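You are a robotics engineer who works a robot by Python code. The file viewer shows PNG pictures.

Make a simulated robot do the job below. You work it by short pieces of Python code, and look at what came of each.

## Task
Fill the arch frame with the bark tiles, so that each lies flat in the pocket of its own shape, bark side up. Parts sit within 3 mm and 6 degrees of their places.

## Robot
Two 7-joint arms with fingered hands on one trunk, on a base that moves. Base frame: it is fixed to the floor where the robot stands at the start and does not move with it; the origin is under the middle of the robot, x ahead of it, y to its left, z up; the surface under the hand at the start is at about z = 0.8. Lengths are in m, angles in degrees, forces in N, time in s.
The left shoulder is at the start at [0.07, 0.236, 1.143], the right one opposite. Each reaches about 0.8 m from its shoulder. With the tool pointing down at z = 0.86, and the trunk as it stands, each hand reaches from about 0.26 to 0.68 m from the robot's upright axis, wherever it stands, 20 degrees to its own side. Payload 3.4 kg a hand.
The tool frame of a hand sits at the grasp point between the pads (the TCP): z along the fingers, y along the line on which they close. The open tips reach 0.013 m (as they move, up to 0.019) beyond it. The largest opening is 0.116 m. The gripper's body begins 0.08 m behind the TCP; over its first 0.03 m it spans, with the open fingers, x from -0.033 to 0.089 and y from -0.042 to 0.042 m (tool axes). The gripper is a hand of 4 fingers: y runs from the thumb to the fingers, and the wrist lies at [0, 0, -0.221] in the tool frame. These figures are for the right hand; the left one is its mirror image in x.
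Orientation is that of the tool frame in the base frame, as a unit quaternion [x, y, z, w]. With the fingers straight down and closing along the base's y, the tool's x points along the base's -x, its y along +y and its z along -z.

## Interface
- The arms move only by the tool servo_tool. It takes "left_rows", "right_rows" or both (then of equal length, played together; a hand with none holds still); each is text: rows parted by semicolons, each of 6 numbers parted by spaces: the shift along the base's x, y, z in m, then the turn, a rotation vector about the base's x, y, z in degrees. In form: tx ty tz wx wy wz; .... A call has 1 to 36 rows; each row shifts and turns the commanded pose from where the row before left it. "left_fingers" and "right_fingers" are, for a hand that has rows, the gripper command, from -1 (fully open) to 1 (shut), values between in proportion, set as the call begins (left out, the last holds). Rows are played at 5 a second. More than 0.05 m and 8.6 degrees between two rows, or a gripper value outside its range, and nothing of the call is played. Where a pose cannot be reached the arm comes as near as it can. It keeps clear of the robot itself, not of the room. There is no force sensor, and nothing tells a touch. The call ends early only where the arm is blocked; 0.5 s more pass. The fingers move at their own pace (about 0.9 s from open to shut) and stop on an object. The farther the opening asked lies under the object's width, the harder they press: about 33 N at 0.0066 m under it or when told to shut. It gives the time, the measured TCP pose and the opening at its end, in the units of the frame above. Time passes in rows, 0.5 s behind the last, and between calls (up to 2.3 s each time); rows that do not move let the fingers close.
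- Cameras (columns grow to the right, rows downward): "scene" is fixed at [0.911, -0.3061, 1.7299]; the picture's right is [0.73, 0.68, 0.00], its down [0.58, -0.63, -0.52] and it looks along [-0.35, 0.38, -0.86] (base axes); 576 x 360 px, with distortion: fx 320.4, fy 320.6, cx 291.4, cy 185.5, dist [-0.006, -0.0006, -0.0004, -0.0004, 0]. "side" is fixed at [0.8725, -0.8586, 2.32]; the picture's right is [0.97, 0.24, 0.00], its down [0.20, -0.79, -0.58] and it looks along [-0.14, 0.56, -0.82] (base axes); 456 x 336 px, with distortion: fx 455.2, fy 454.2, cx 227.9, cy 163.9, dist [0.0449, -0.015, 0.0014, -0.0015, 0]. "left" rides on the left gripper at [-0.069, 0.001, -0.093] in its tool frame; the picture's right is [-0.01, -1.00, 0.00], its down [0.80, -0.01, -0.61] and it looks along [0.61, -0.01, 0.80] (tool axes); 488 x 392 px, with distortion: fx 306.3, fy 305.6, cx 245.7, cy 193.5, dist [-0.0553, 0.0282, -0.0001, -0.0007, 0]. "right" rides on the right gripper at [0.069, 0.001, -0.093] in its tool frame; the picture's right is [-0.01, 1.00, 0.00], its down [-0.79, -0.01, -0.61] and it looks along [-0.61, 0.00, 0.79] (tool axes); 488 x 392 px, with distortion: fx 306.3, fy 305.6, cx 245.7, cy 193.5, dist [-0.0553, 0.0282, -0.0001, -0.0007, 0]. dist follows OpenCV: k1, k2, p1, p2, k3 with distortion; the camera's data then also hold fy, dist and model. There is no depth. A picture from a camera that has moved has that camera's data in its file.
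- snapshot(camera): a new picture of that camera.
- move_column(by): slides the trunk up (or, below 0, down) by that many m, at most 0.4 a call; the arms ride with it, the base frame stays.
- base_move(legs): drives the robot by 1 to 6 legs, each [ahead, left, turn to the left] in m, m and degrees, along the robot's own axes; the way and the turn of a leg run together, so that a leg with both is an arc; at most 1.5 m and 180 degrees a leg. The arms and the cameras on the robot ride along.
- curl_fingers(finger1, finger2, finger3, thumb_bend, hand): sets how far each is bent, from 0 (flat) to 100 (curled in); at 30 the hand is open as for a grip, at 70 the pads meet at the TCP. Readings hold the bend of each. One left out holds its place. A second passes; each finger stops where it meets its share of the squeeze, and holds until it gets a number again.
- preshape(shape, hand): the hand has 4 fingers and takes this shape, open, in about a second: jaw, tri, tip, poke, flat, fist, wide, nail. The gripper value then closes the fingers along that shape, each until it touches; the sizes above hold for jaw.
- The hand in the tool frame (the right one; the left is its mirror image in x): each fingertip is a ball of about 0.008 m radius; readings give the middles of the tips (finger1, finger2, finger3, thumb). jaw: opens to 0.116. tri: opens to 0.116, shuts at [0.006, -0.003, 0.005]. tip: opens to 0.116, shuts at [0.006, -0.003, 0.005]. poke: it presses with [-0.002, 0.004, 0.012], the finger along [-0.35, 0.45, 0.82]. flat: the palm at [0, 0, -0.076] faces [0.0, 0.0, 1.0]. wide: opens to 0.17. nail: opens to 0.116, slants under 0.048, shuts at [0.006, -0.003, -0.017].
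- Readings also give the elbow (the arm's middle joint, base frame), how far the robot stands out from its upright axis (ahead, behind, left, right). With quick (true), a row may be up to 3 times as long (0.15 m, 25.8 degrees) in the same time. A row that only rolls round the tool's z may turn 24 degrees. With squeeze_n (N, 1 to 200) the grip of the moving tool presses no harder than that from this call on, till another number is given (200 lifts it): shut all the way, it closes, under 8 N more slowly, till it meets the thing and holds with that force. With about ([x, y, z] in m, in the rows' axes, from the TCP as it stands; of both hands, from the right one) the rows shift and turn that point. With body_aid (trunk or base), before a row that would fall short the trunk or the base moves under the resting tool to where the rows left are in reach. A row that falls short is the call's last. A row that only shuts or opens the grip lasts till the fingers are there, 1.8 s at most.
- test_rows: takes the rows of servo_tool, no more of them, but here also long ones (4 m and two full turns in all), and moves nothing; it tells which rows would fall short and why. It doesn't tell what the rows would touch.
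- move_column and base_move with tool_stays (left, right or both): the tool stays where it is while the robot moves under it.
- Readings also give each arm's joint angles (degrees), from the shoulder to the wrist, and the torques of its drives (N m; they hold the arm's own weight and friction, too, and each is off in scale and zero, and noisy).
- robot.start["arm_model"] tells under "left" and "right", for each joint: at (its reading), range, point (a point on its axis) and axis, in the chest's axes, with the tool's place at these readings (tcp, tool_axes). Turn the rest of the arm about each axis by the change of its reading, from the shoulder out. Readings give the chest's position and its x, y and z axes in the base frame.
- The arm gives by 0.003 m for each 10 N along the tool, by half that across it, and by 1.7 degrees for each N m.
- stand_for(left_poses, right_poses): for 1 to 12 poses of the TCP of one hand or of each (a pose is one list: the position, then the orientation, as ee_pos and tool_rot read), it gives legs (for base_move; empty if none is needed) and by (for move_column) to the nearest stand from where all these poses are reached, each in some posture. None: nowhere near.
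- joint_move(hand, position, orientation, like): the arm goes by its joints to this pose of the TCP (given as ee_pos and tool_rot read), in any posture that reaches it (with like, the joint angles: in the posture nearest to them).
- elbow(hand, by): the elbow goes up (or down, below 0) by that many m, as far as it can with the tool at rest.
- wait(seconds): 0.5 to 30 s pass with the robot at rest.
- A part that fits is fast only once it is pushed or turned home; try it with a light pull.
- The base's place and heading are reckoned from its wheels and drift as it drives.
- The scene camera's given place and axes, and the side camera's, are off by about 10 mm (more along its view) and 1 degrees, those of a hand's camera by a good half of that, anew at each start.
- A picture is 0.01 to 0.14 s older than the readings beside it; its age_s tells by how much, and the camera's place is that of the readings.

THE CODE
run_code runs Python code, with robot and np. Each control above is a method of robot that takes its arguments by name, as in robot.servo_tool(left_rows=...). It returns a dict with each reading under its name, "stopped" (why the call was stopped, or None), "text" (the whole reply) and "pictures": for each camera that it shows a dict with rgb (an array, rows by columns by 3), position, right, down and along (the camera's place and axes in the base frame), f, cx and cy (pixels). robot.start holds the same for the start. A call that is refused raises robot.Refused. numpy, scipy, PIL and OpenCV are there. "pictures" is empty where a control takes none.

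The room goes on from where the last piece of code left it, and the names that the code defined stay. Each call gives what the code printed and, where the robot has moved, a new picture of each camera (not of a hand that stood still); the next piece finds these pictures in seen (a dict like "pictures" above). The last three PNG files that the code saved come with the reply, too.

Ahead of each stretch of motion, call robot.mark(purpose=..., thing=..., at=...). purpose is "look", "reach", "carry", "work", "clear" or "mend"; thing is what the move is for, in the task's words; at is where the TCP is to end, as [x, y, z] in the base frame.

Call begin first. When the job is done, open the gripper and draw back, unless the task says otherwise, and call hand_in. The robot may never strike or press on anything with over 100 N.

Request:
begin()

```text
The code runs in /workdir/runs/start0.
t: 0.0
left_ee_pos: [0.4791, 0.3331, 1.1302]
left_tool_rot: [0.0, 1.0, 0.0, -0.001]
left_grip_width: 0.1162
left_shape: jaw
left_bend: [30.0, 30.0, 30.0, 30.0]
left_fingertips: [[-0.0192, 0.0661, 0.0058], [0.0194, 0.0661, 0.0051], [0.0192, -0.0666, 0.0048], [-0.0195, -0.0663, 0.0047]]
left_joint angles: [114.4, 56.7, -86.0, 84.7, -78.0, 115.3, -58.8]
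left_joint torques: [10.71, -3.13, 5.85, -0.66, -0.05, -0.02, -0.05]
left_elbow: [0.2311, 0.4484, 1.2183]
right_ee_pos: [0.4049, -0.0777, 1.0893]
right_tool_rot: [0.0, 1.0, -0.001, -0.002]
right_grip_width: 0.1159
right_shape: jaw
right_bend: [30.0, 30.0, 30.0, 30.0]
right_fingertips: [[0.0187, 0.0656, 0.0045], [-0.0184, 0.0658, 0.0052], [-0.0194, -0.0665, 0.0056], [0.0184, -0.0658, 0.005]]
right_joint angles: [94.8, 28.1, -65.0, 103.8, 101.4, -115.2, -10.8]
right_joint torques: [14.93, -0.78, 8.7, -2.0, -0.03, 0.06, 0.06]
right_elbow: [0.322, -0.3432, 1.1759]
trunk travel left (down, up): [-0.65, 0.29]
robot x, y, heading: [0.0008, -0.0014, 0.3]
stands out: [0.574, 0.263, 0.514, 0.41]
chest position: [0.0042, 0.0013, 1.1441]
chest axes: [[1.0, 0.0, -0.0028], [0.0, 1.0, -0.0008], [0.0028, 0.0008, 1.0]]
at 0 s; pictures: scene, right, left, side
```

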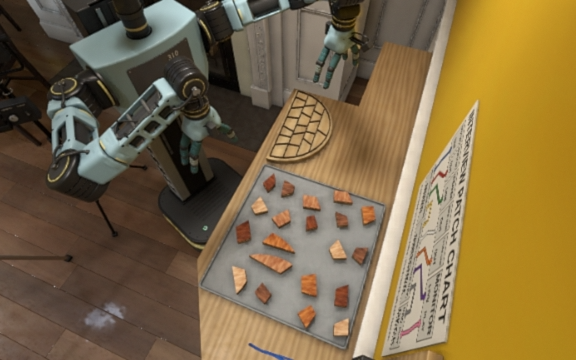

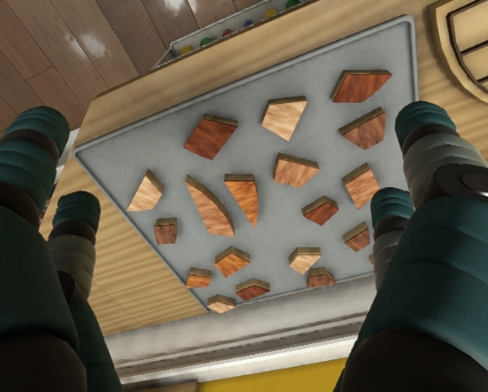

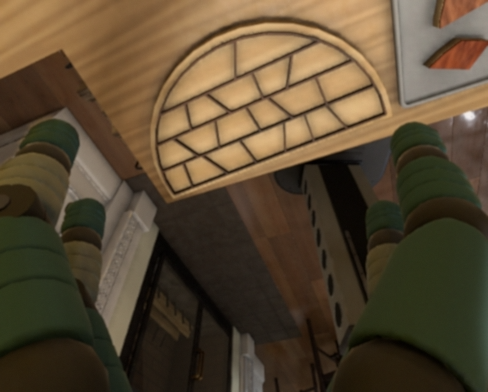

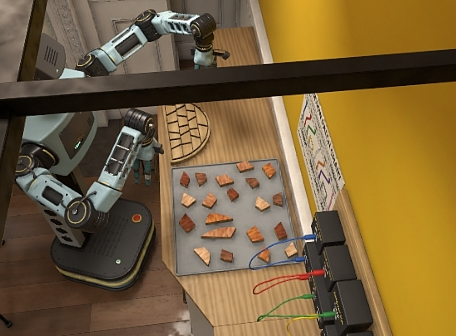

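```python
import cv2, os, pickle
from PIL import Image
print(os.getcwd())
S=robot.start
print(S.keys())
for k,p in S['pictures'].items():
    print(k,{a:(b if a!='rgb' else b.shape) for a,b in p.items()})
print(S['arm_model'])
def up(img,box=None,s=3,name='a.png'):
    if box is not None:
        x0,y0,x1,y1=box; img=img[y0:y1,x0:x1]
    im=cv2.resize(img,None,fx=s,fy=s,interpolation=cv2.INTER_CUBIC)
    Image.fromarray(im).save(name); return im
P0=S['pictures']
up(P0['scene']['rgb'],(190,70,400,360),4,'scene0.png')
up(P0['right']['rgb'],None,3,'right0.png')
up(P0['left']['rgb'],None,3,'left0.png')
```

```text
/workdir/runs/start0
dict_keys(['stopped', 'text', 't', 'left_ee_pos', 'left_tool_rot', 'left_grip_width', 'left_shape', 'left_bend', 'left_fingertips', 'left_joint angles', 'left_joint torques', 'left_elbow', 'right_ee_pos', 'right_tool_rot', 'right_grip_width', 'right_shape', 'right_bend', 'right_fingertips', 'right_joint angles', 'right_joint torques', 'right_elbow', 'trunk travel left (down, up)', 'robot x, y, heading', 'stands out', 'chest position', 'chest axes', 'pictures', 'arm_model'])
scene {'position': array([ 0.911 , -0.3061,  1.7299]), 'right': array([0.7336, 0.6796, 0.    ]), 'down': array([ 0.5812, -0.6274, -0.5182]), 'along': array([-0.3521,  0.3801, -0.8553]), 'f': 320.4, 'cx': 291.4, 'cy': 185.5, 'fy': 320.6, 'dist': array([-0.006 , -0.0006, -0.0004, -0.0004,  0.    ]), 'model': 'radial', 'age_s': 0.106, 'rgb': (360, 576, 3)}
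right {'position': array([ 0.3354, -0.0783,  1.182 ]), 'right': array([ 0.0095,  1.    , -0.0031]), 'down': array([ 0.7958, -0.0057,  0.6056]), 'along': array([ 0.6055, -0.0083, -0.7958]), 'f': 306.3, 'cx': 245.7, 'cy': 193.5, 'fy': 305.6, 'dist': array([-0.0553,  0.0282, -0.0001, -0.0007,  0.    ]), 'model': 'radial', 'age_s': 0.025, 'rgb': (392, 488, 3)}
left {'position': array([0.5461, 0.3349, 1.2208]), 'right': array([ 0.0093, -1.    ,  0.001 ]), 'down': array([-0.7949, -0.0068,  0.6067]), 'along': array([-0.6066, -0.0063, -0.7949]), 'f': 306.3, 'cx': 245.7, 'cy': 193.5, 'fy': 305.6, 'dist': array([-0.0553,  0.0282, -0.0001, -0.0007,  0.    ]), 'model': 'radial', 'age_s': 0.042, 'rgb': (392, 488, 3)}
side {'position': array([ 0.8725, -0.8586,  2.32  ]), 'right': array([0.9698, 0.2437, 0.    ]), 'down': array([ 0.1992, -0.7926, -0.5763]), 'along': array([-0.1404,  0.5589, -0.8173]), 'f': 455.2, 'cx': 227.9, 'cy': 163.9, 'fy': 454.2, 'dist': array([ 0.0449, -0.015 ,  0.0014, -0.0015,  0.    ]), 'model': 'radial', 'age_s': 0.056, 'rgb': (336, 456, 3)}
{'left': {'at': [114.43, 56.74, -85.97, 84.72, -78.02, 115.26, -58.82], 'range': [[-66.0, 170.0], [-23.0, 147.0], [-147.0, 147.0], [2.0, 144.0], [-164.0, 164.0], [-115.0, 115.0], [-172.0, 172.0]], 'point': [[0.0667, 0.1682, 0.0004], [0.0667, 0.2351, 0.0005], [0.1077, 0.3037, 0.0193], [0.224, 0.4481, 0.0749], [0.3113, 0.4279, 0.1221], [0.4706, 0.3313, 0.2108], [0.4709, 0.3314, 0.1558]], 'axis': [[0.0, -1.0, -0.0008], [-0.4162, -0.0007, 0.9093], [-0.4987, -0.836, -0.229], [0.4687, -0.0378, -0.8826], [-0.772, 0.4681, -0.43], [0.5173, 0.8558, 0.0028], [-0.0046, -0.0006, 1.0]], 'slides': [False, False, False, False, False, False, False], 'tcp': [0.4717, 0.3315, -0.0106], 'tool_axes': [[-1.0, -0.0005, -0.0046], [-0.0005, 1.0, 0.0006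], [0.0046, 0.0006, -1.0]]}, 'right': {'at': [94.79, 28.15, -65.0, 103.83, 101.41, -115.2, -10.84], 'range': [[-66.0, 170.0], [-23.0, 147.0], [-147.0, 147.0], [2.0, 144.0], [-164.0, 164.0], [-115.0, 115.0], [-172.0, 172.0]], 'point': [[0.0667, -0.1701, 0.0001], [0.0667, -0.237, 0.0001], [0.1388, -0.2757, 0.0063], [0.3182, -0.3432, 0.034], [0.3616, -0.2645, 0.0807], [0.3963, -0.0812, 0.1689], [0.3966, -0.0812, 0.1139]], 'axis': [[0.0, -1.0, -0.0008], [0.0864, 0.0008, -0.9963], [0.8785, -0.4718, 0.0758], [-0.2769, -0.3734, 0.8854], [0.1681, 0.8883, 0.4273], [0.9822, -0.188, 0.0045], [0.0047, 0.0008, -1.0]], 'slides': [False, False, False, False, False, False, False], 'tcp': [0.3974, -0.081, -0.0525], 'tool_axes': [[-1.0, 0.0, -0.0047], [0.0, 1.0, 0.0008], [0.0047, 0.0008, -1.0]]}}
at 0 s; pictures: scene0.png, right0.png, left0.png
```

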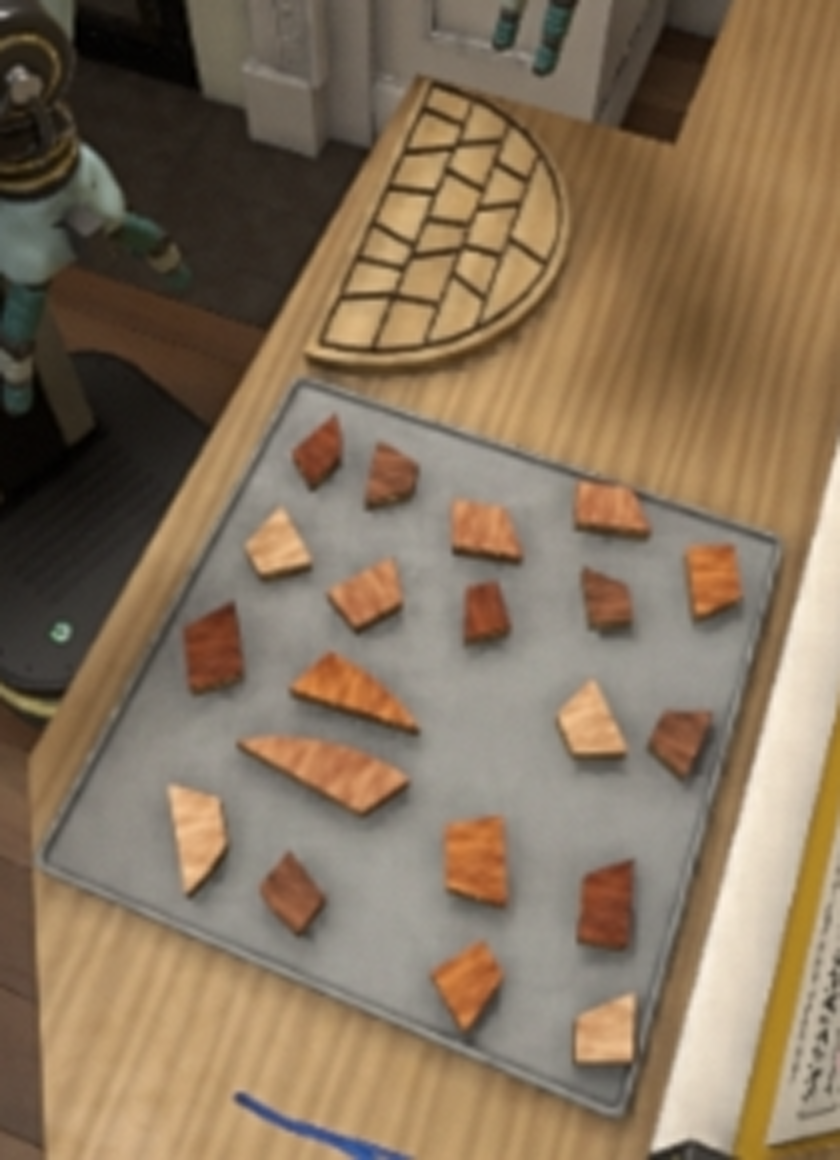

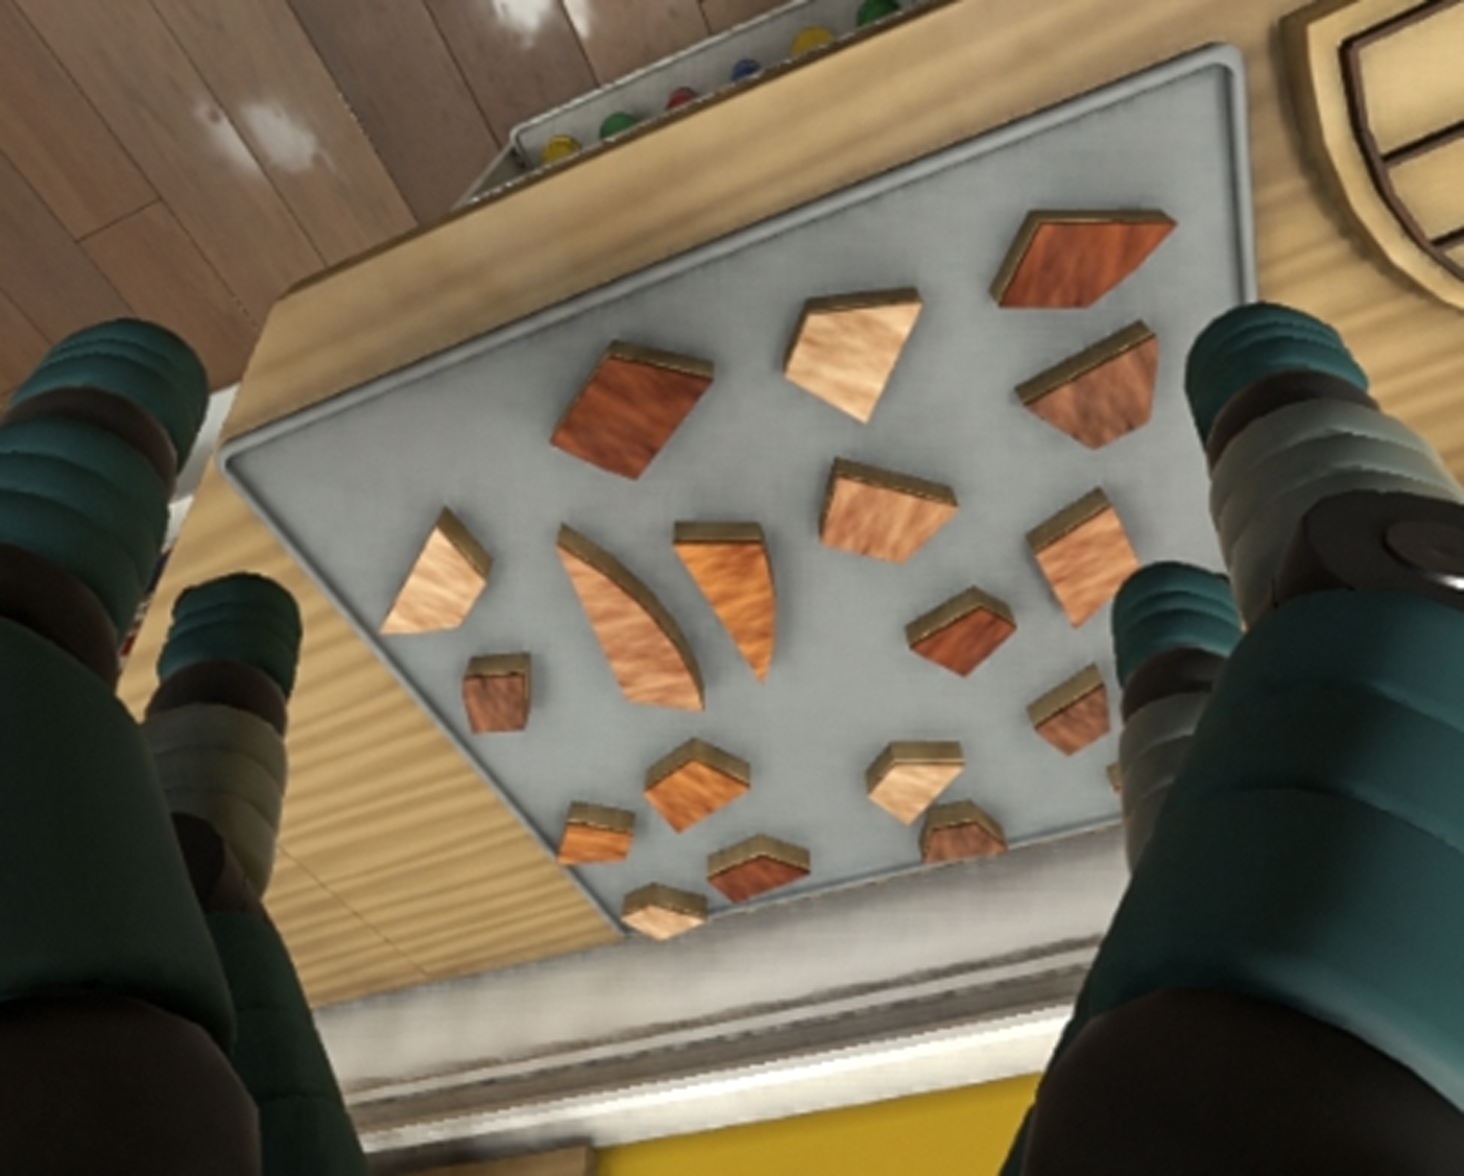

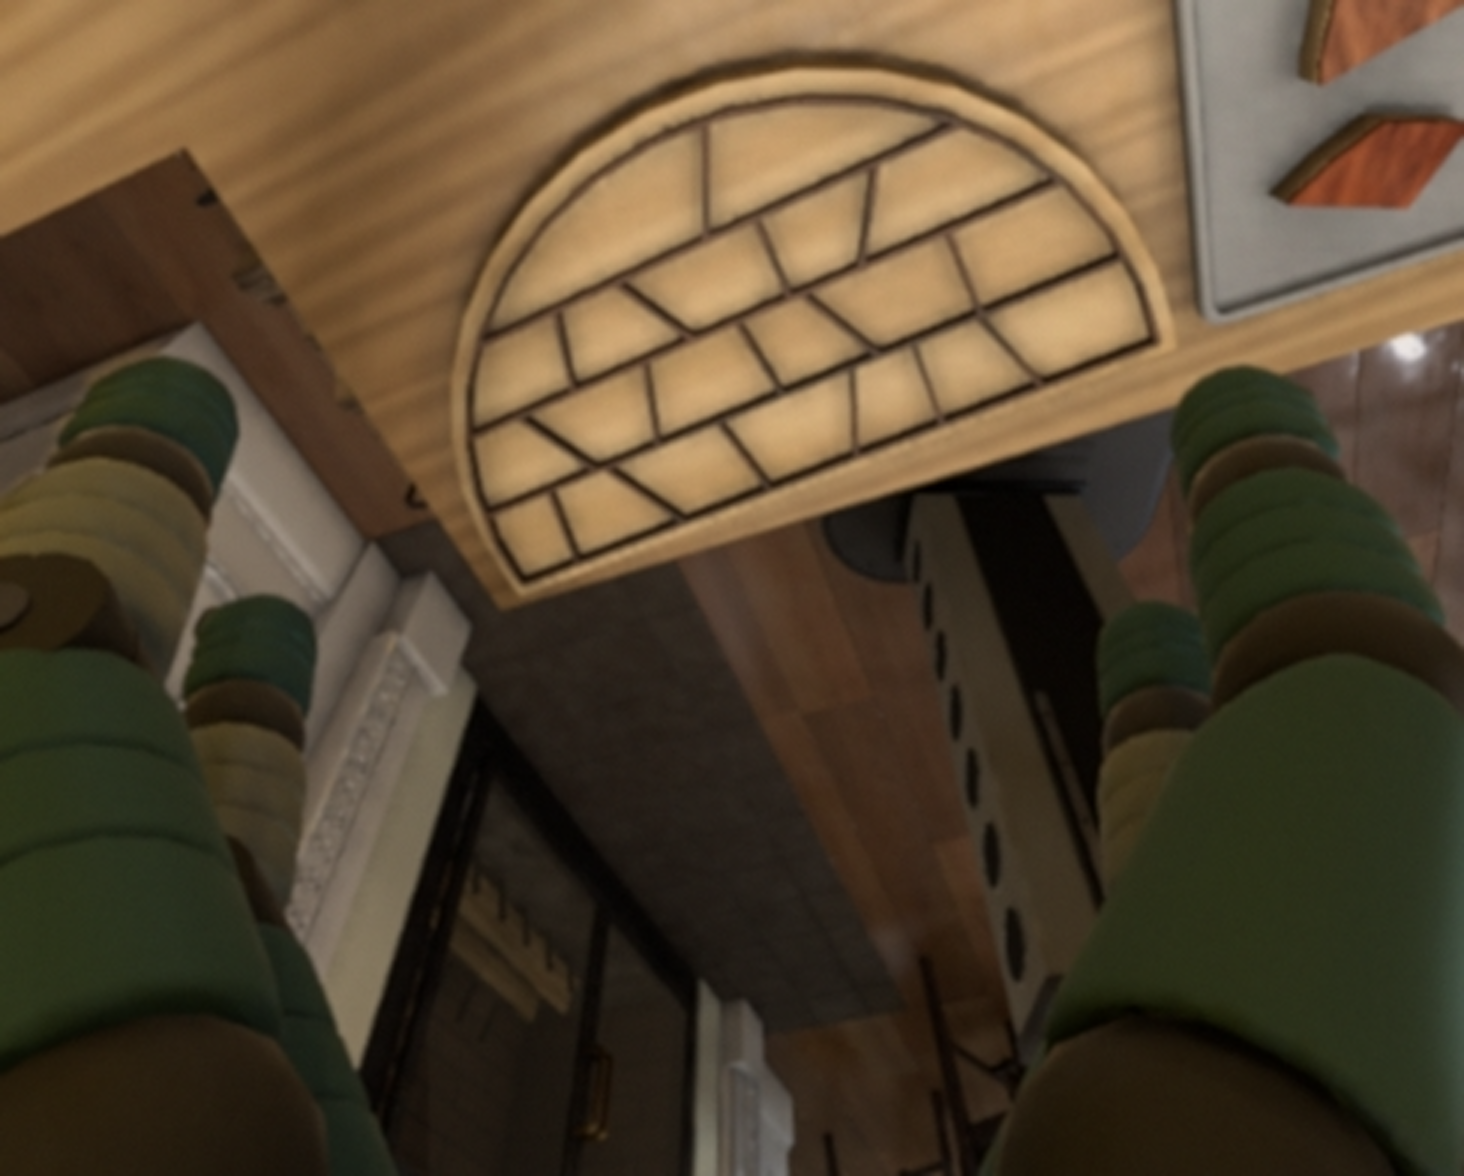

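```python
from scipy.spatial.transform import Rotation as Rot
from scipy.optimize import least_squares
def camof(p):
    R=np.array([p['right'],p['down'],p['along']],float)  # world->cam
    U,_,Vt=np.linalg.svd(R); R=U@Vt
    K=np.array([[p['f'],0,p['cx']],[0,p['fy'],p['cy']],[0,0,1.]])
    return dict(R=R,c=np.array(p['position'],float),K=K,d=np.array(p['dist'],float),rgb=p['rgb'])
def proj(cam,X):
    X=np.asarray(X,float); sh=X.shape[:-1]
    Y=(X.reshape(-1,3)-cam['c'])@cam['R'].T
    z=np.maximum(Y[:,2],1e-4)
    x=Y[:,0]/z;y=Y[:,1]/z
    k1,k2,p1,p2,k3=cam['d']; r2=x*x+y*y
    r2c=np.minimum(r2,2.0)
    f=1+k1*r2c+k2*r2c**2+k3*r2c**3
    xd=x*f+2*p1*x*y+p2*(r2c+2*x*x); yd=y*f+p1*(r2c+2*y*y)+2*p2*x*y
    K=cam['K']
    return np.stack([K[0,0]*xd+K[0,2],K[1,1]*yd+K[1,2]],-1).reshape(*sh,2)
def ray(cam,uv):
    uv=np.asarray(uv,float).reshape(-1,1,2)
    n=cv2.undistortPointsIter(uv,cam['K'],cam['d'],None,None,(3,50,1e-9)).reshape(-1,2)
    d=np.c_[n,np.ones(len(n))]@cam['R']
    return d/np.linalg.norm(d,axis=1,keepdims=True)
def onz(cam,uv,z):
    d=ray(cam,uv); t=(z-cam['c'][2])/d[:,2]
    return cam['c']+d*t[:,None]
def tri(cams,uvs):
    A=np.zeros((3,3));b=np.zeros(3);ds=[]
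    for c,u in zip(cams,uvs):
        d=ray(c,u)[0];M=np.eye(3)-np.outer(d,d);A+=M;b+=M@c['c'];ds.append(M)
    X=np.linalg.solve(A,b)
    return X,[np.linalg.norm(M@(X-c['c'])) for M,c in zip(ds,cams)]
def ortho(cam,z,xr,yr,res=0.001):
    # picture up = +x, picture left = +y
    xs=np.arange(xr[1],xr[0],-res); ys=np.arange(yr[1],yr[0],-res)
    X,Y=np.meshgrid(xs,ys,indexing='ij')
    uv=proj(cam,np.stack([X,Y,np.full_like(X,z)],-1)).astype(np.float32)
    return cv2.remap(cam['rgb'],uv[...,0],uv[...,1],cv2.INTER_CUBIC)
def grid(im,xr,yr,res,step=0.1):
    im=im.copy()
    for x in np.arange(np.ceil(xr[0]/step)*step,xr[1],step):
        r=int(round((xr[1]-x)/res)); cv2.line(im,(0,r),(12,r),(0,255,255),1); cv2.putText(im,'%.2f'%x,(14,r+4),0,0.4,(0,255,255),1)
    for y in np.arange(np.ceil(yr[0]/step)*step,yr[1],step):
        c=int(round((yr[1]-y)/res)); cv2.line(im,(c,0),(c,12),(0,255,255),1); cv2.putText(im,'%.2f'%y,(c-15,24),0,0.4,(0,255,255),1)
    return im
def save(im,n): Image.fromarray(im).save(n)
C0={k:camof(p) for k,p in P0.items()}
xr=(0.15,1.05);yr=(-0.5,0.6)
save(grid(ortho(C0['scene'],0.81,xr,yr),xr,yr,0.001),'o_scene.png')
save(grid(ortho(C0['right'],0.81,xr,yr),xr,yr,0.001),'o_right.png')
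save(grid(ortho(C0['left'],0.81,xr,yr),xr,yr,0.001),'o_left.png')
print('tray corner',tri([C0['right'],C0['left']],[(1228/3-.33,55/3-.33),(1213/3-.33,313/3-.33)]))
print('tile tip',tri([C0['right'],C0['left']],[(1176/3-.33,224/3-.33),(1283/3-.33,203/3-.33)]))
print(S['text'])
```

```text
tray corner (array([0.38473337, 0.10327829, 0.79376484]), [np.float64(0.0016687333305921682), np.float64(0.0016687333305920387)])
tile tip (array([0.44164538, 0.09473192, 0.80748131]), [np.float64(8.094152156555733e-05), np.float64(8.094152156556303e-05)])
t: 0.0
left_ee_pos: [0.4791, 0.3331, 1.1302]
left_tool_rot: [0.0, 1.0, 0.0, -0.001]
left_grip_width: 0.1162
left_shape: jaw
left_bend: [30.0, 30.0, 30.0, 30.0]
left_fingertips: [[-0.0192, 0.0661, 0.0058], [0.0194, 0.0661, 0.0051], [0.0192, -0.0666, 0.0048], [-0.0195, -0.0663, 0.0047]]
left_joint angles: [114.4, 56.7, -86.0, 84.7, -78.0, 115.3, -58.8]
left_joint torques: [10.71, -3.13, 5.85, -0.66, -0.05, -0.02, -0.05]
left_elbow: [0.2311, 0.4484, 1.2183]
right_ee_pos: [0.4049, -0.0777, 1.0893]
right_tool_rot: [0.0, 1.0, -0.001, -0.002]
right_grip_width: 0.1159
right_shape: jaw
right_bend: [30.0, 30.0, 30.0, 30.0]
right_fingertips: [[0.0187, 0.0656, 0.0045], [-0.0184, 0.0658, 0.0052], [-0.0194, -0.0665, 0.0056], [0.0184, -0.0658, 0.005]]
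right_joint angles: [94.8, 28.1, -65.0, 103.8, 101.4, -115.2, -10.8]
right_joint torques: [14.93, -0.78, 8.7, -2.0, -0.03, 0.06, 0.06]
right_elbow: [0.322, -0.3432, 1.1759]
trunk travel left (down, up): [-0.65, 0.29]
robot x, y, heading: [0.0008, -0.0014, 0.3]
stands out: [0.574, 0.263, 0.514, 0.41]
chest position: [0.0042, 0.0013, 1.1441]
chest axes: [[1.0, 0.0, -0.0028], [0.0, 1.0, -0.0008], [0.0028, 0.0008, 1.0]]
at 0 s; pictures: o_scene.png, o_right.png, o_left.png
```

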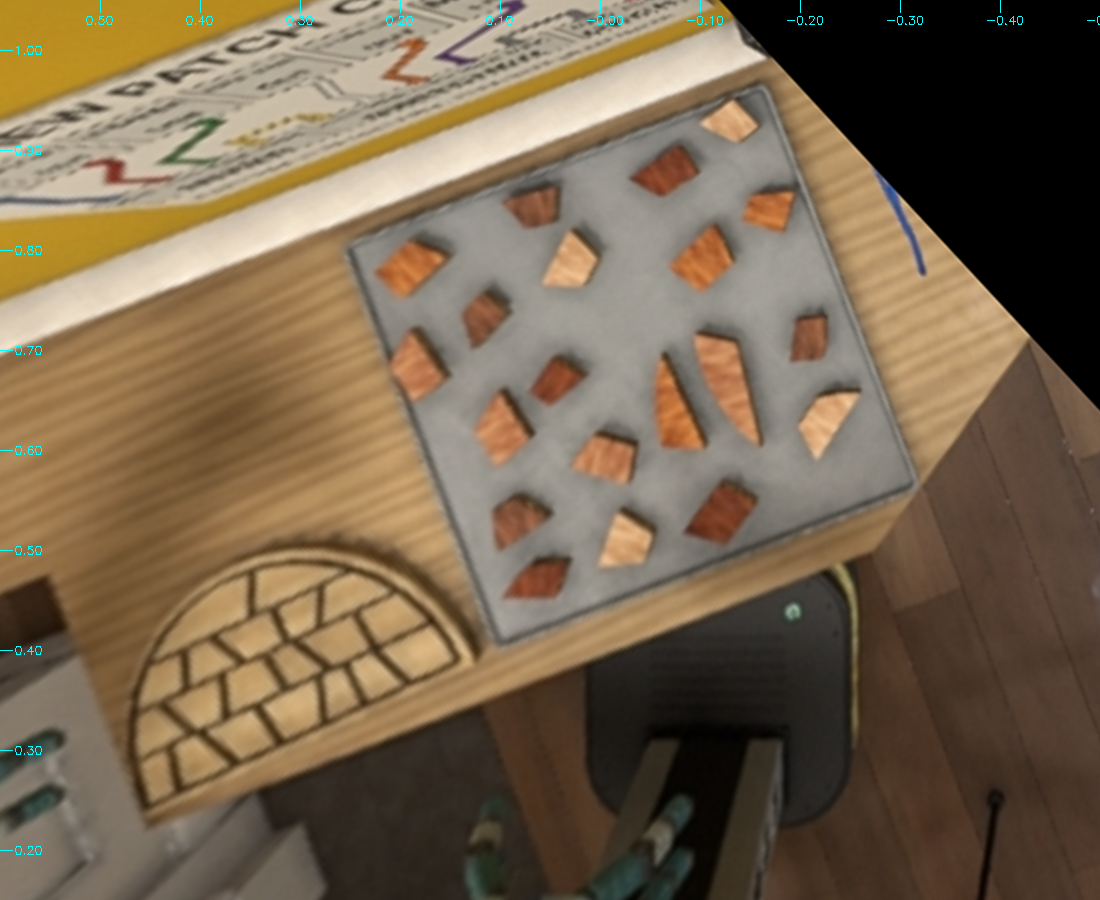

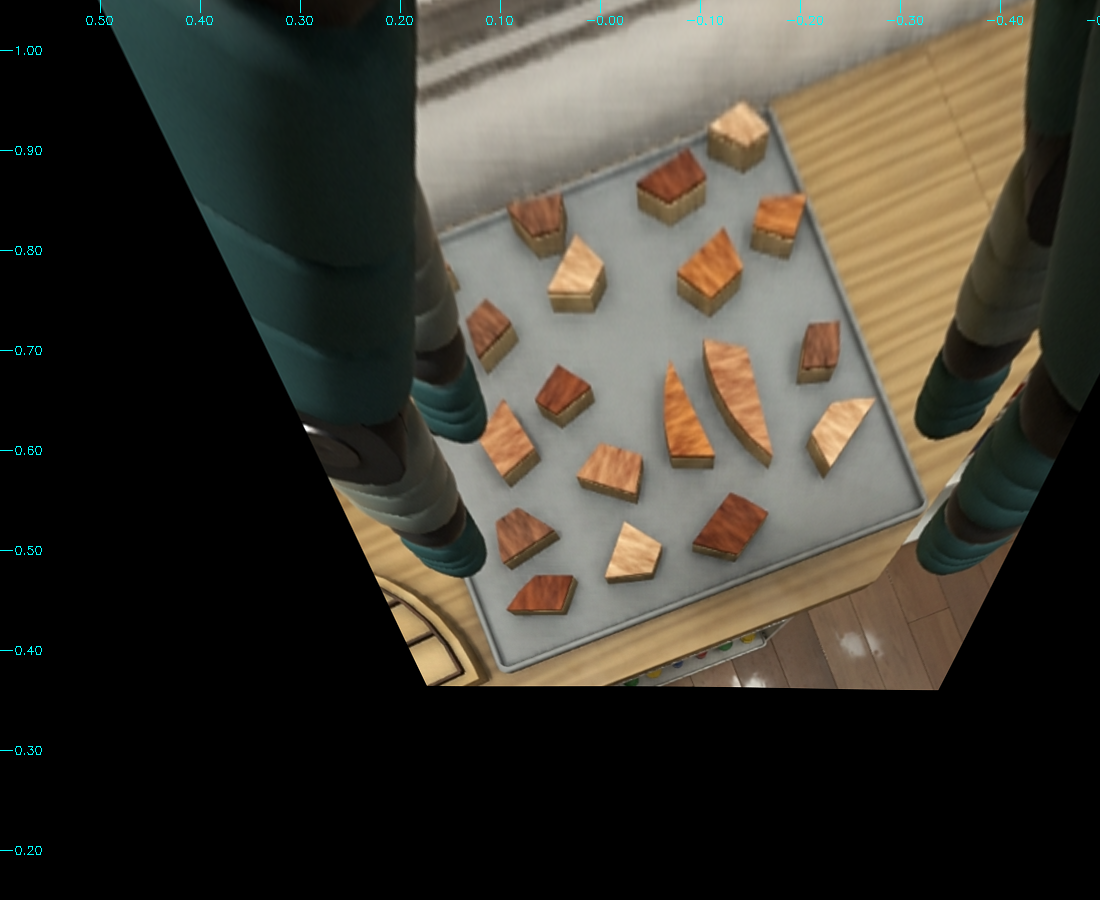

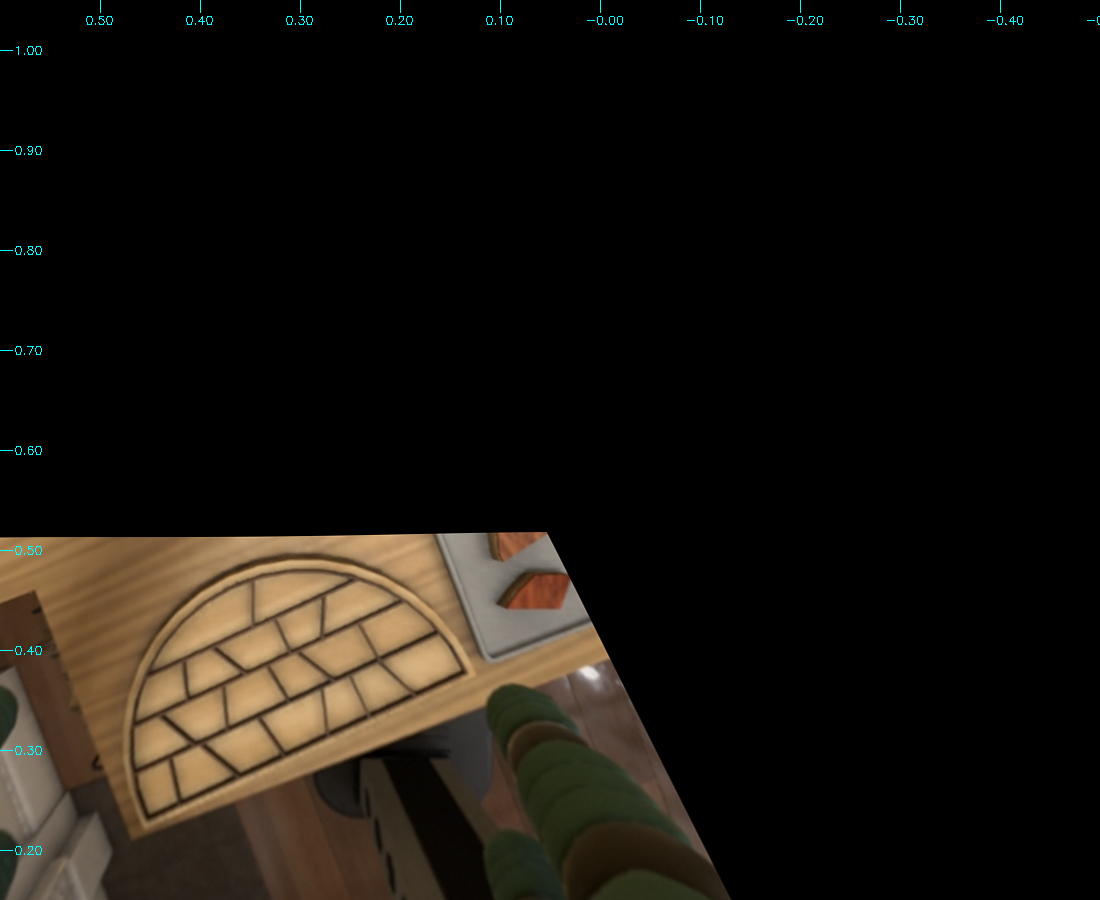

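```python
import time
def ortho2(cam,z,org,ang,ar,br,res=0.0005,img=None,interp=cv2.INTER_CUBIC):
    # local axes: a = picture right, b = picture up; b points along heading ang (deg)
    t=np.radians(ang); eb=np.array([np.cos(t),np.sin(t)]); ea=np.array([np.sin(t),-np.cos(t)])
    a=np.arange(ar[0],ar[1],res); b=np.arange(br[1],br[0],-res)
    A,B=np.meshgrid(a,b)
    XY=np.array(org)[None,None,:2]+A[...,None]*ea+B[...,None]*eb
    uv=proj(cam,np.dstack([XY,np.full_like(A,z)])).astype(np.float32)
    return cv2.remap(cam['rgb'] if img is None else img,uv[...,0],uv[...,1],interp)
im=ortho2(C0['left'],0.803,(0.305,0.293),24.5,(-0.2,0.2),(-0.02,0.2),0.00025); save(im,'f_left.png')
im=ortho2(C0['right'],0.808,(0.385,0.103),21,(0,0.48),(0,0.48),0.0004); save(im,'t_right.png')
im=ortho2(C0['scene'],0.808,(0.405,0.103),21,(0,0.48),(0,0.48),0.0004); save(im,'t_scene.png')
```

```text
at 0 s; pictures: f_left.png, t_right.png, t_scene.png
```

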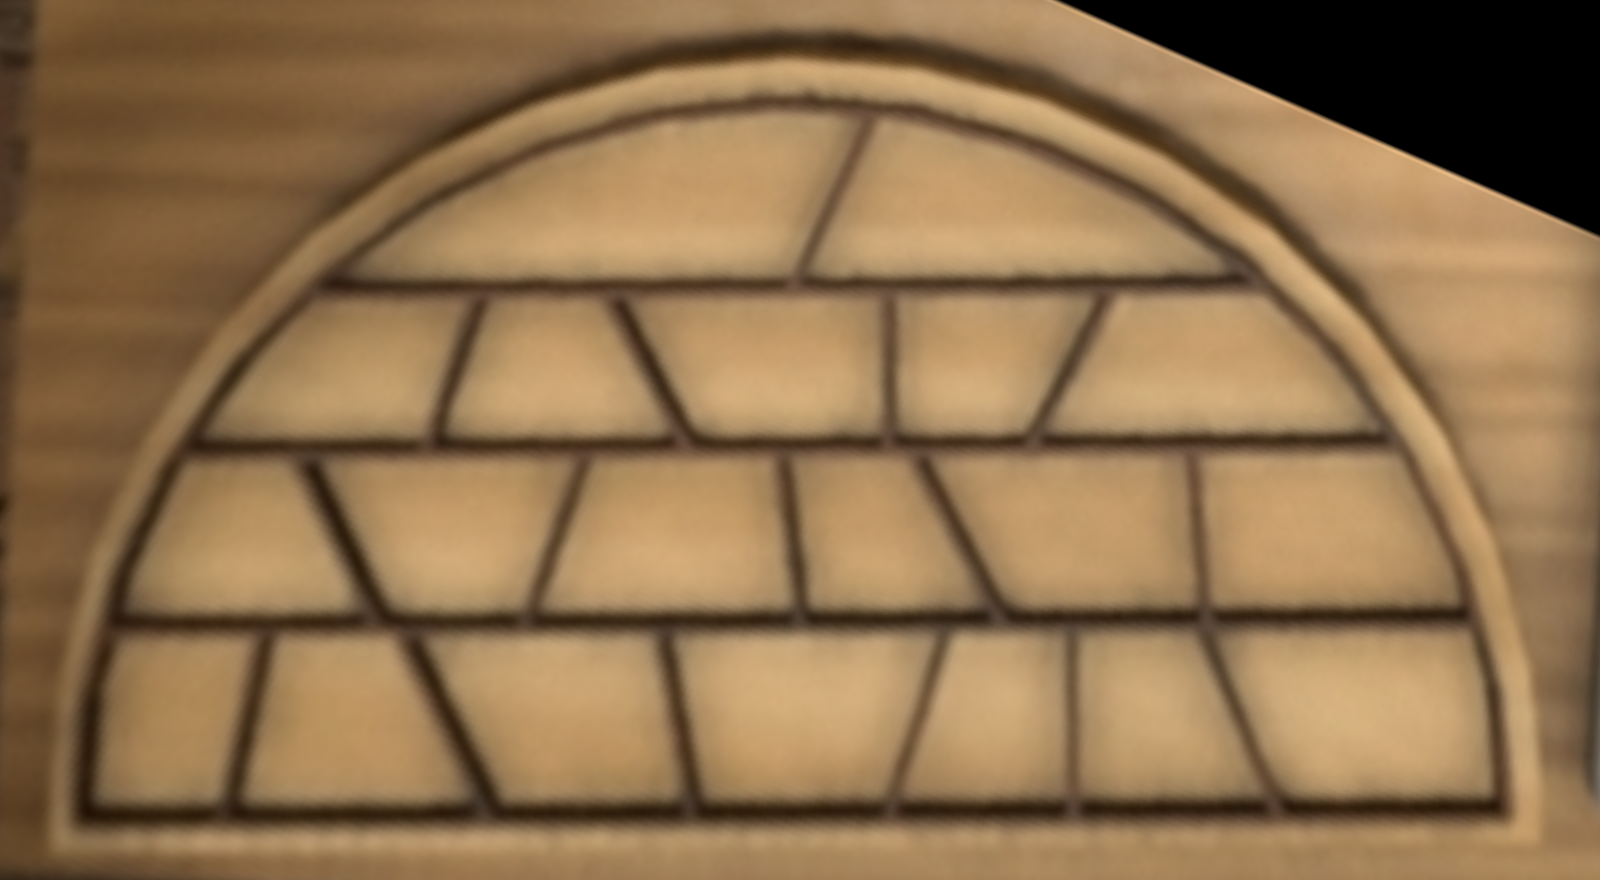

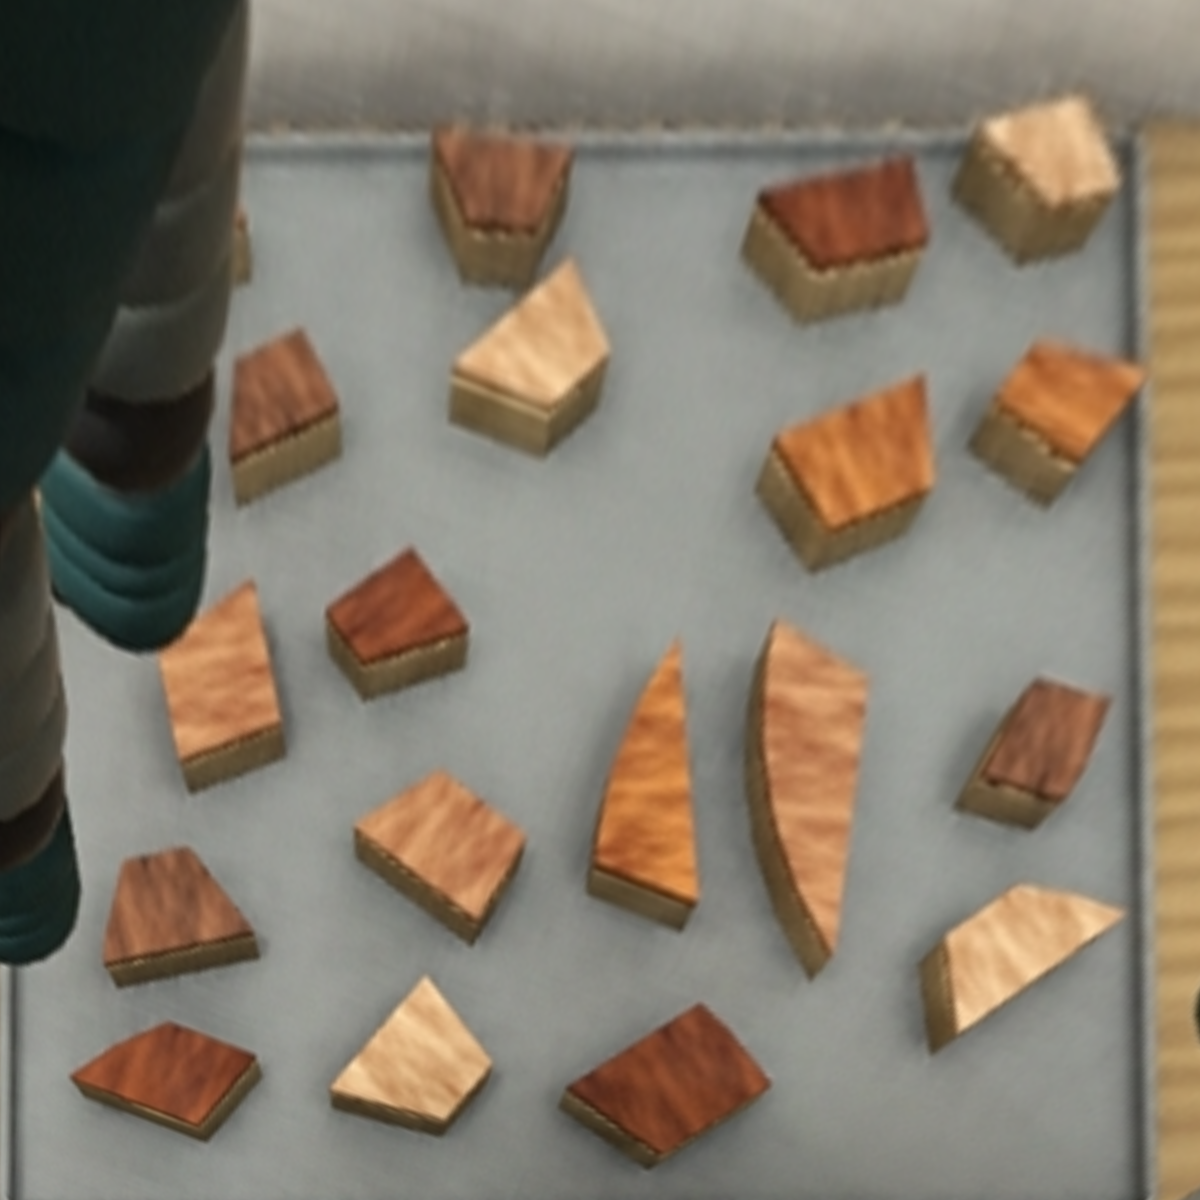

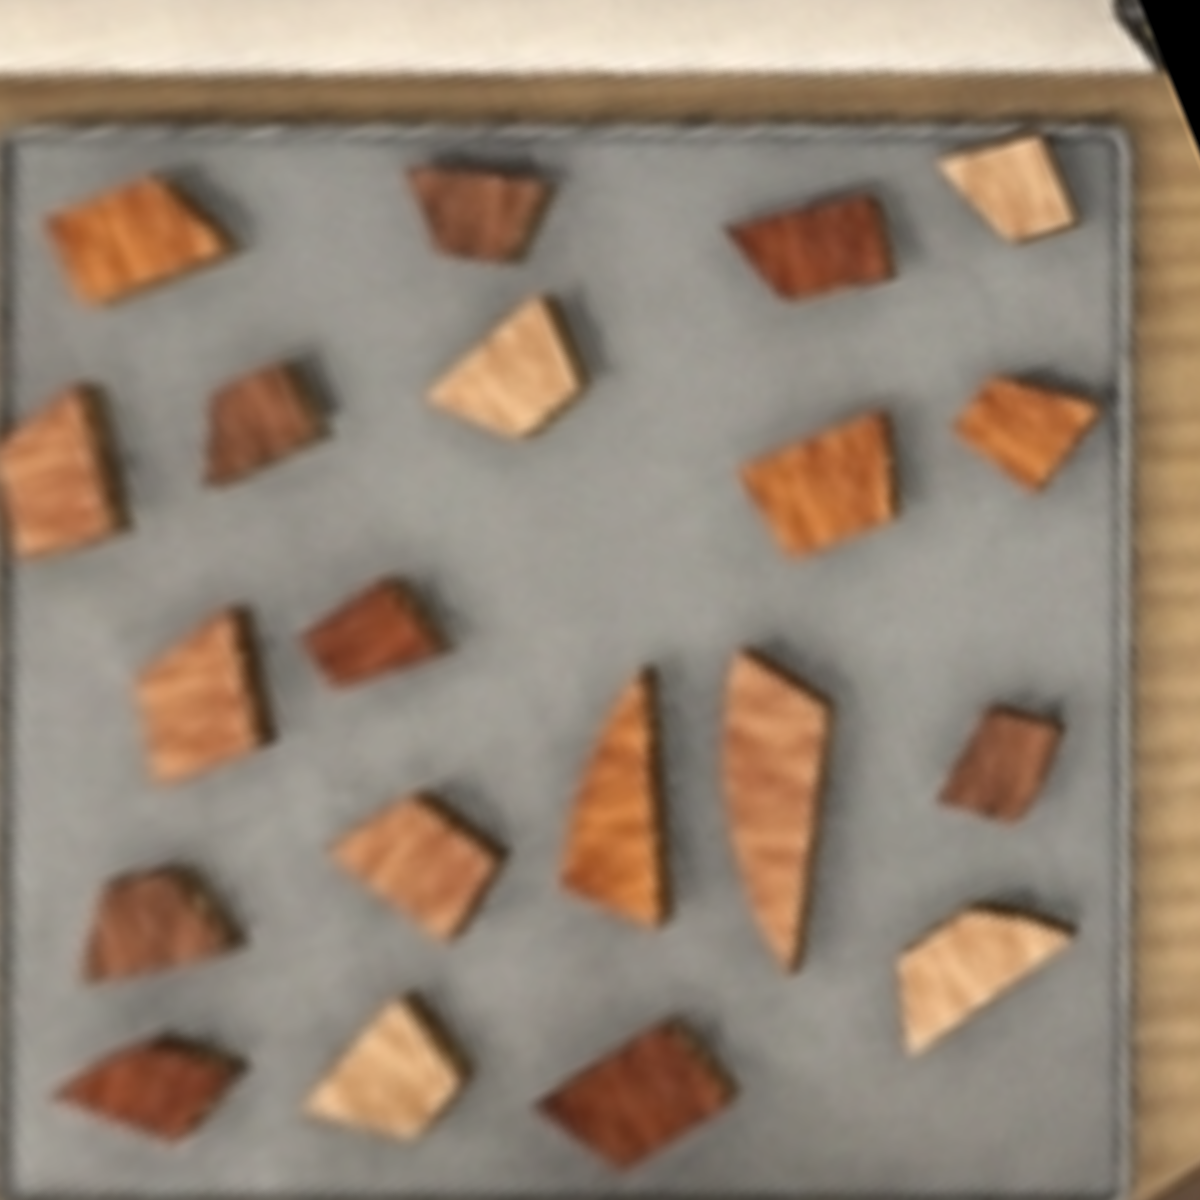

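```python
def o2w(px,org,ang,ar0,br1,res,z):
    t=np.radians(ang); eb=np.array([np.cos(t),np.sin(t)]); ea=np.array([np.sin(t),-np.cos(t)])
    px=np.array(px,float).reshape(-1,2)
    xy=np.array(org)[:2]+(ar0+px[:,:1]*res)*ea+(br1-px[:,1:]*res)*eb
    return np.c_[xy,np.full(len(xy),z)]
TR={1:[(72,1078),(168,1022),(256,1058),(203,1127)],2:[(105,965),(124,858),(188,846),(252,933)],3:[(160,655),(253,581),(280,722),(180,762)],
6:[(332,1088),(428,977),(492,1063),(443,1120)],7:[(357,825),(443,770),(526,838),(474,918)],8:[(326,612),(412,547),(468,625),(360,662)],
9:[(235,362),(302,330),(337,405),(231,462)],10:[(566,1090),(700,1005),(770,1082),(655,1155)],11:[(592,866),(680,638),(697,905)],12:[(782,620),(870,682),(830,960)],
13:[(455,368),(574,258),(610,348),(548,405)],14:[(436,128),(574,146),(537,232),(468,228)],15:[(946,940),(1020,885),(1125,912),(957,1037)],
16:[(985,780),(1040,680),(1110,697),(1063,797)],17:[(777,442),(926,374),(933,484),(830,530)],18:[(758,197),(912,157),(928,240),(820,267)],
19:[(995,405),(1040,340),(1143,373),(1078,462)],20:[(980,125),(1083,95),(1120,185),(1060,205)]}
TS={1:[(58,1098),(158,1043),(238,1070),(175,1140)],2:[(84,980),(108,885),(180,870),(238,942)],3:[(135,685),(232,610),(260,740),(158,785)],
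4:[(-5,440),(80,388),(112,530),(20,560)],5:[(45,220),(155,178),(228,250),(88,308)],6:[(305,1108),(398,1000),(462,1080),(412,1140)],
7:[(330,853),(415,797),(497,862),(445,938)],8:[(300,640),(385,582),(437,650),(335,688)],9:[(212,397),(282,365),(320,432),(205,488)],
10:[(538,1103),(668,1023),(735,1092),(622,1170)],11:[(562,882),(645,668),(658,925)],12:[(738,652),(825,712),(795,968)],13:[(427,398),(540,298),(580,387),(520,440)],
14:[(408,168),(547,182),(512,262),(443,258)],15:[(897,965),(972,912),(1072,937),(910,1055)],16:[(942,803),(993,712),(1058,725),(1015,822)],
17:[(740,472),(882,413),(893,515),(793,560)],18:[(727,230),(872,198),(890,275),(788,300)],19:[(953,428),(997,380),(1100,408),(1037,490)],20:[(938,162),(1037,138),(1073,222),(1013,240)]}
WR={k:o2w(v,(0.385,0.103),21,0,0.48,0.0004,0.808) for k,v in TR.items()}
WS={k:o2w(v,(0.405,0.103),21,0,0.48,0.0004,0.808) for k,v in TS.items()}
a=np.vstack([WS[k][:,:2] for k in WR]); b=np.vstack([WR[k][:,:2] for k in WR])
H,_=cv2.findHomography(a,b,0)
e=cv2.perspectiveTransform(a[None],H)[0]-b; print('hom rms',e.std(0))
T0={k:(WR[k][:,:2] if k in WR else cv2.perspectiveTransform(WS[k][None,:,:2].copy(),H)[0]) for k in sorted(WS)}
# pockets in frame picture mm (x right,y up)
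rowsY=[820,625,452,291]
bot=[[80,228,487,692,893,1073,1275,1508],[110,373,527,800,1000,1207,1478],[182,432,687,890,1030,1400]]
top=[[110,268,405,667,950,1073,1205,1478],[182,300,588,783,918,1192,1400],[318,482,612,890,1108,1265]]
PK={}
for r,nm in enumerate('ABC'):
    for i in range(len(bot[r])-1):
        PK[nm+str(i+1)]=[(bot[r][i],rowsY[r]),(top[r][i],rowsY[r+1]),(top[r][i+1],rowsY[r+1]),(bot[r][i+1],rowsY[r])]
PK['D1']=[(318,291),(872,112),(793,291)];PK['D2']=[(793,291),(872,112),(1265,291)]
PW={k:o2w(v,(0.305,0.293),24.5,-0.2,0.2,0.00025,0.803)[:,:2] for k,v in PK.items()}
def area(P): return 0.5*np.sum(P[:,0]*np.roll(P[:,1],-1)-P[:,1]*np.roll(P[:,0],-1))
def inset(P,d):
    P=np.asarray(P,float); s=np.sign(area(P)); n=len(P); E=np.roll(P,-1,0)-P; E/=np.linalg.norm(E,axis=1,keepdims=True)
    N=s*np.c_[-E[:,1],E[:,0]]; c=(N*P).sum(1)+d
    return np.array([np.linalg.solve(np.array([N[i-1],N[i]]),[c[i-1],c[i]]) for i in range(n)])
def rigid(A,B):
    ca,cb=A.mean(0),B.mean(0); a=A-ca;b=B-cb
    th=np.arctan2((a[:,0]*b[:,1]-a[:,1]*b[:,0]).sum(),(a*b).sum()); R=np.array([[np.cos(th),-np.sin(th)],[np.sin(th),np.cos(th)]])
    return np.degrees(th),np.sqrt(((a@R.T-b)**2).sum(1).mean())
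from scipy.optimize import linear_sum_assignment
for d in (0.002,0.0025,0.003,0.0035,0.004):
    M=np.full((20,20),0.05);TH=np.zeros((20,20));SH=np.zeros((20,20),int);pk=list(PW)
    for i,k in enumerate(T0):
        for j,p in enumerate(pk):
            if len(T0[k])!=len(PW[p]): continue
            Q=inset(PW[p],d)
            for s in range(len(Q)):
                th,e=rigid(np.roll(T0[k],s,0),Q)
                if e<M[i,j]: M[i,j]=e;TH[i,j]=th;SH[i,j]=s
    r,c=linear_sum_assignment(M**2); print(d,M[r,c].mean())
    if d==0.003:
        MATCH={}
        for i,j in zip(r,c):
            o=np.argsort(M[i]); k=list(T0)[i]; MATCH[k]=(pk[j],TH[i,j],SH[i,j])
            print(k,pk[j],'err %.1f'%(M[i,j]*1e3),'turn %.0f'%TH[i,j],[(pk[q],round(M[i,q]*1e3,1)) for q in o[:3]],T0[k].mean(0).round(3),PW[pk[j]].mean(0).round(3))
```

```text
hom rms [0.00185217 0.00129958]
0.002 0.0017443282865895252
0.0025 0.0015744281644007878
0.003 0.0017182082268217783
1 C1 err 1.3 turn 24 [('C1', np.float64(1.3)), ('C4', np.float64(6.0)), ('B3', np.float64(6.4))] [0.458 0.056] [0.356 0.439]
2 B1 err 1.8 turn -9 [('B1', np.float64(1.8)), ('A2', np.float64(2.8)), ('B2', np.float64(3.4))] [0.521 0.083] [0.307 0.447]
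3 A3 err 1.6 turn 81 [('A3', np.float64(1.6)), ('B5', np.float64(3.7)), ('B6', np.float64(3.7))] [0.61  0.096] [0.298 0.355]
4 B6 err 1.5 turn -98 [('B6', np.float64(1.5)), ('B5', np.float64(1.7)), ('A7', np.float64(2.5))] [0.675 0.185] [0.418 0.202]
5 B5 err 1.1 turn 162 [('B5', np.float64(1.1)), ('B6', np.float64(1.1)), ('C3', np.float64(2.6))] [0.778 0.19 ] [0.393 0.257]
6 A2 err 0.9 turn 134 [('A2', np.float64(0.9)), ('B1', np.float64(3.5)), ('B2', np.float64(3.6))] [ 0.497 -0.035] [0.276 0.404]
7 B3 err 0.7 turn 42 [('B3', np.float64(0.7)), ('A4', np.float64(2.7)), ('B2', np.float64(4.1))] [ 0.585 -0.013] [0.351 0.349]
8 A5 err 0.6 turn -122 [('A5', np.float64(0.6)), ('A1', np.float64(3.1)), ('A6', np.float64(4.7))] [0.661 0.041] [0.343 0.256]
9 C4 err 1.1 turn 158 [('C4', np.float64(1.1)), ('B4', np.float64(4.6)), ('C1', np.float64(4.7))] [0.727 0.116] [0.421 0.297]
10 A7 err 1.3 turn -29 [('A7', np.float64(1.3)), ('B5', np.float64(3.5)), ('B6', np.float64(3.6))] [ 0.525 -0.131] [0.381 0.172]
11 D2 err 3.5 turn -90 [('D2', np.float64(3.5)), ('D1', np.float64(7.3)), ('A1', np.float64(50.0))] [ 0.627 -0.085] [0.453 0.312]
12 D1 err 7.7 turn -77 [('D1', np.float64(7.7)), ('D2', np.float64(15.9)), ('A1', np.float64(50.0))] [ 0.67  -0.142] [0.42  0.384]
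13 B2 err 0.8 turn -39 [('B2', np.float64(0.8)), ('C2', np.float64(4.1)), ('B1', np.float64(4.2))] [0.783 0.021] [0.328 0.4  ]
14 C2 err 1.6 turn -170 [('C2', np.float64(1.6)), ('B1', np.float64(1.6)), ('A2', np.float64(3.1))] [0.837 0.061] [0.377 0.394]
15 C5 err 1.4 turn -32 [('C5', np.float64(1.4)), ('B2', np.float64(7.6)), ('C3', np.float64(8.6))] [ 0.626 -0.238] [0.444 0.246]
16 A1 err 1.5 turn -161 [('A1', np.float64(1.5)), ('A5', np.float64(2.9)), ('C3', np.float64(6.3))] [ 0.708 -0.223] [0.257 0.444]
17 A4 err 1.4 turn -20 [('A4', np.float64(1.4)), ('B3', np.float64(2.6)), ('B2', np.float64(5.1))] [ 0.786 -0.114] [0.323 0.301]
18 C3 err 0.9 turn -11 [('C3', np.float64(0.9)), ('B5', np.float64(2.6)), ('B6', np.float64(2.6))] [ 0.875 -0.075] [0.399 0.344]
19 A6 err 1.7 turn -51 [('A6', np.float64(1.7)), ('B4', np.float64(2.3)), ('A2', np.float64(4.6))] [ 0.838 -0.179] [0.36 0.22]
20 B4 err 1.8 turn 166 [('B4', np.float64(1.8)), ('A6', np.float64(2.3)), ('C4', np.float64(5.2))] [ 0.928 -0.143] [0.372 0.303]
0.0035 0.002206737931659195
0.004 0.0028842679843053298
at 0 s; pictures: none, as the robot has not moved
```

```python
g=lambda im,ga=0.7:(255*(im/255.)**ga).astype(np.uint8)
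up(g(P0['side']['rgb']),None,3.5,'a.png')
up(g(P0['scene']['rgb']),None,2.8,'b.png')
up(g(P0['right']['rgb']),(120,0,360,100),6,'c.png')
```

```text
at 0 s; pictures: a.png, b.png, c.png
```

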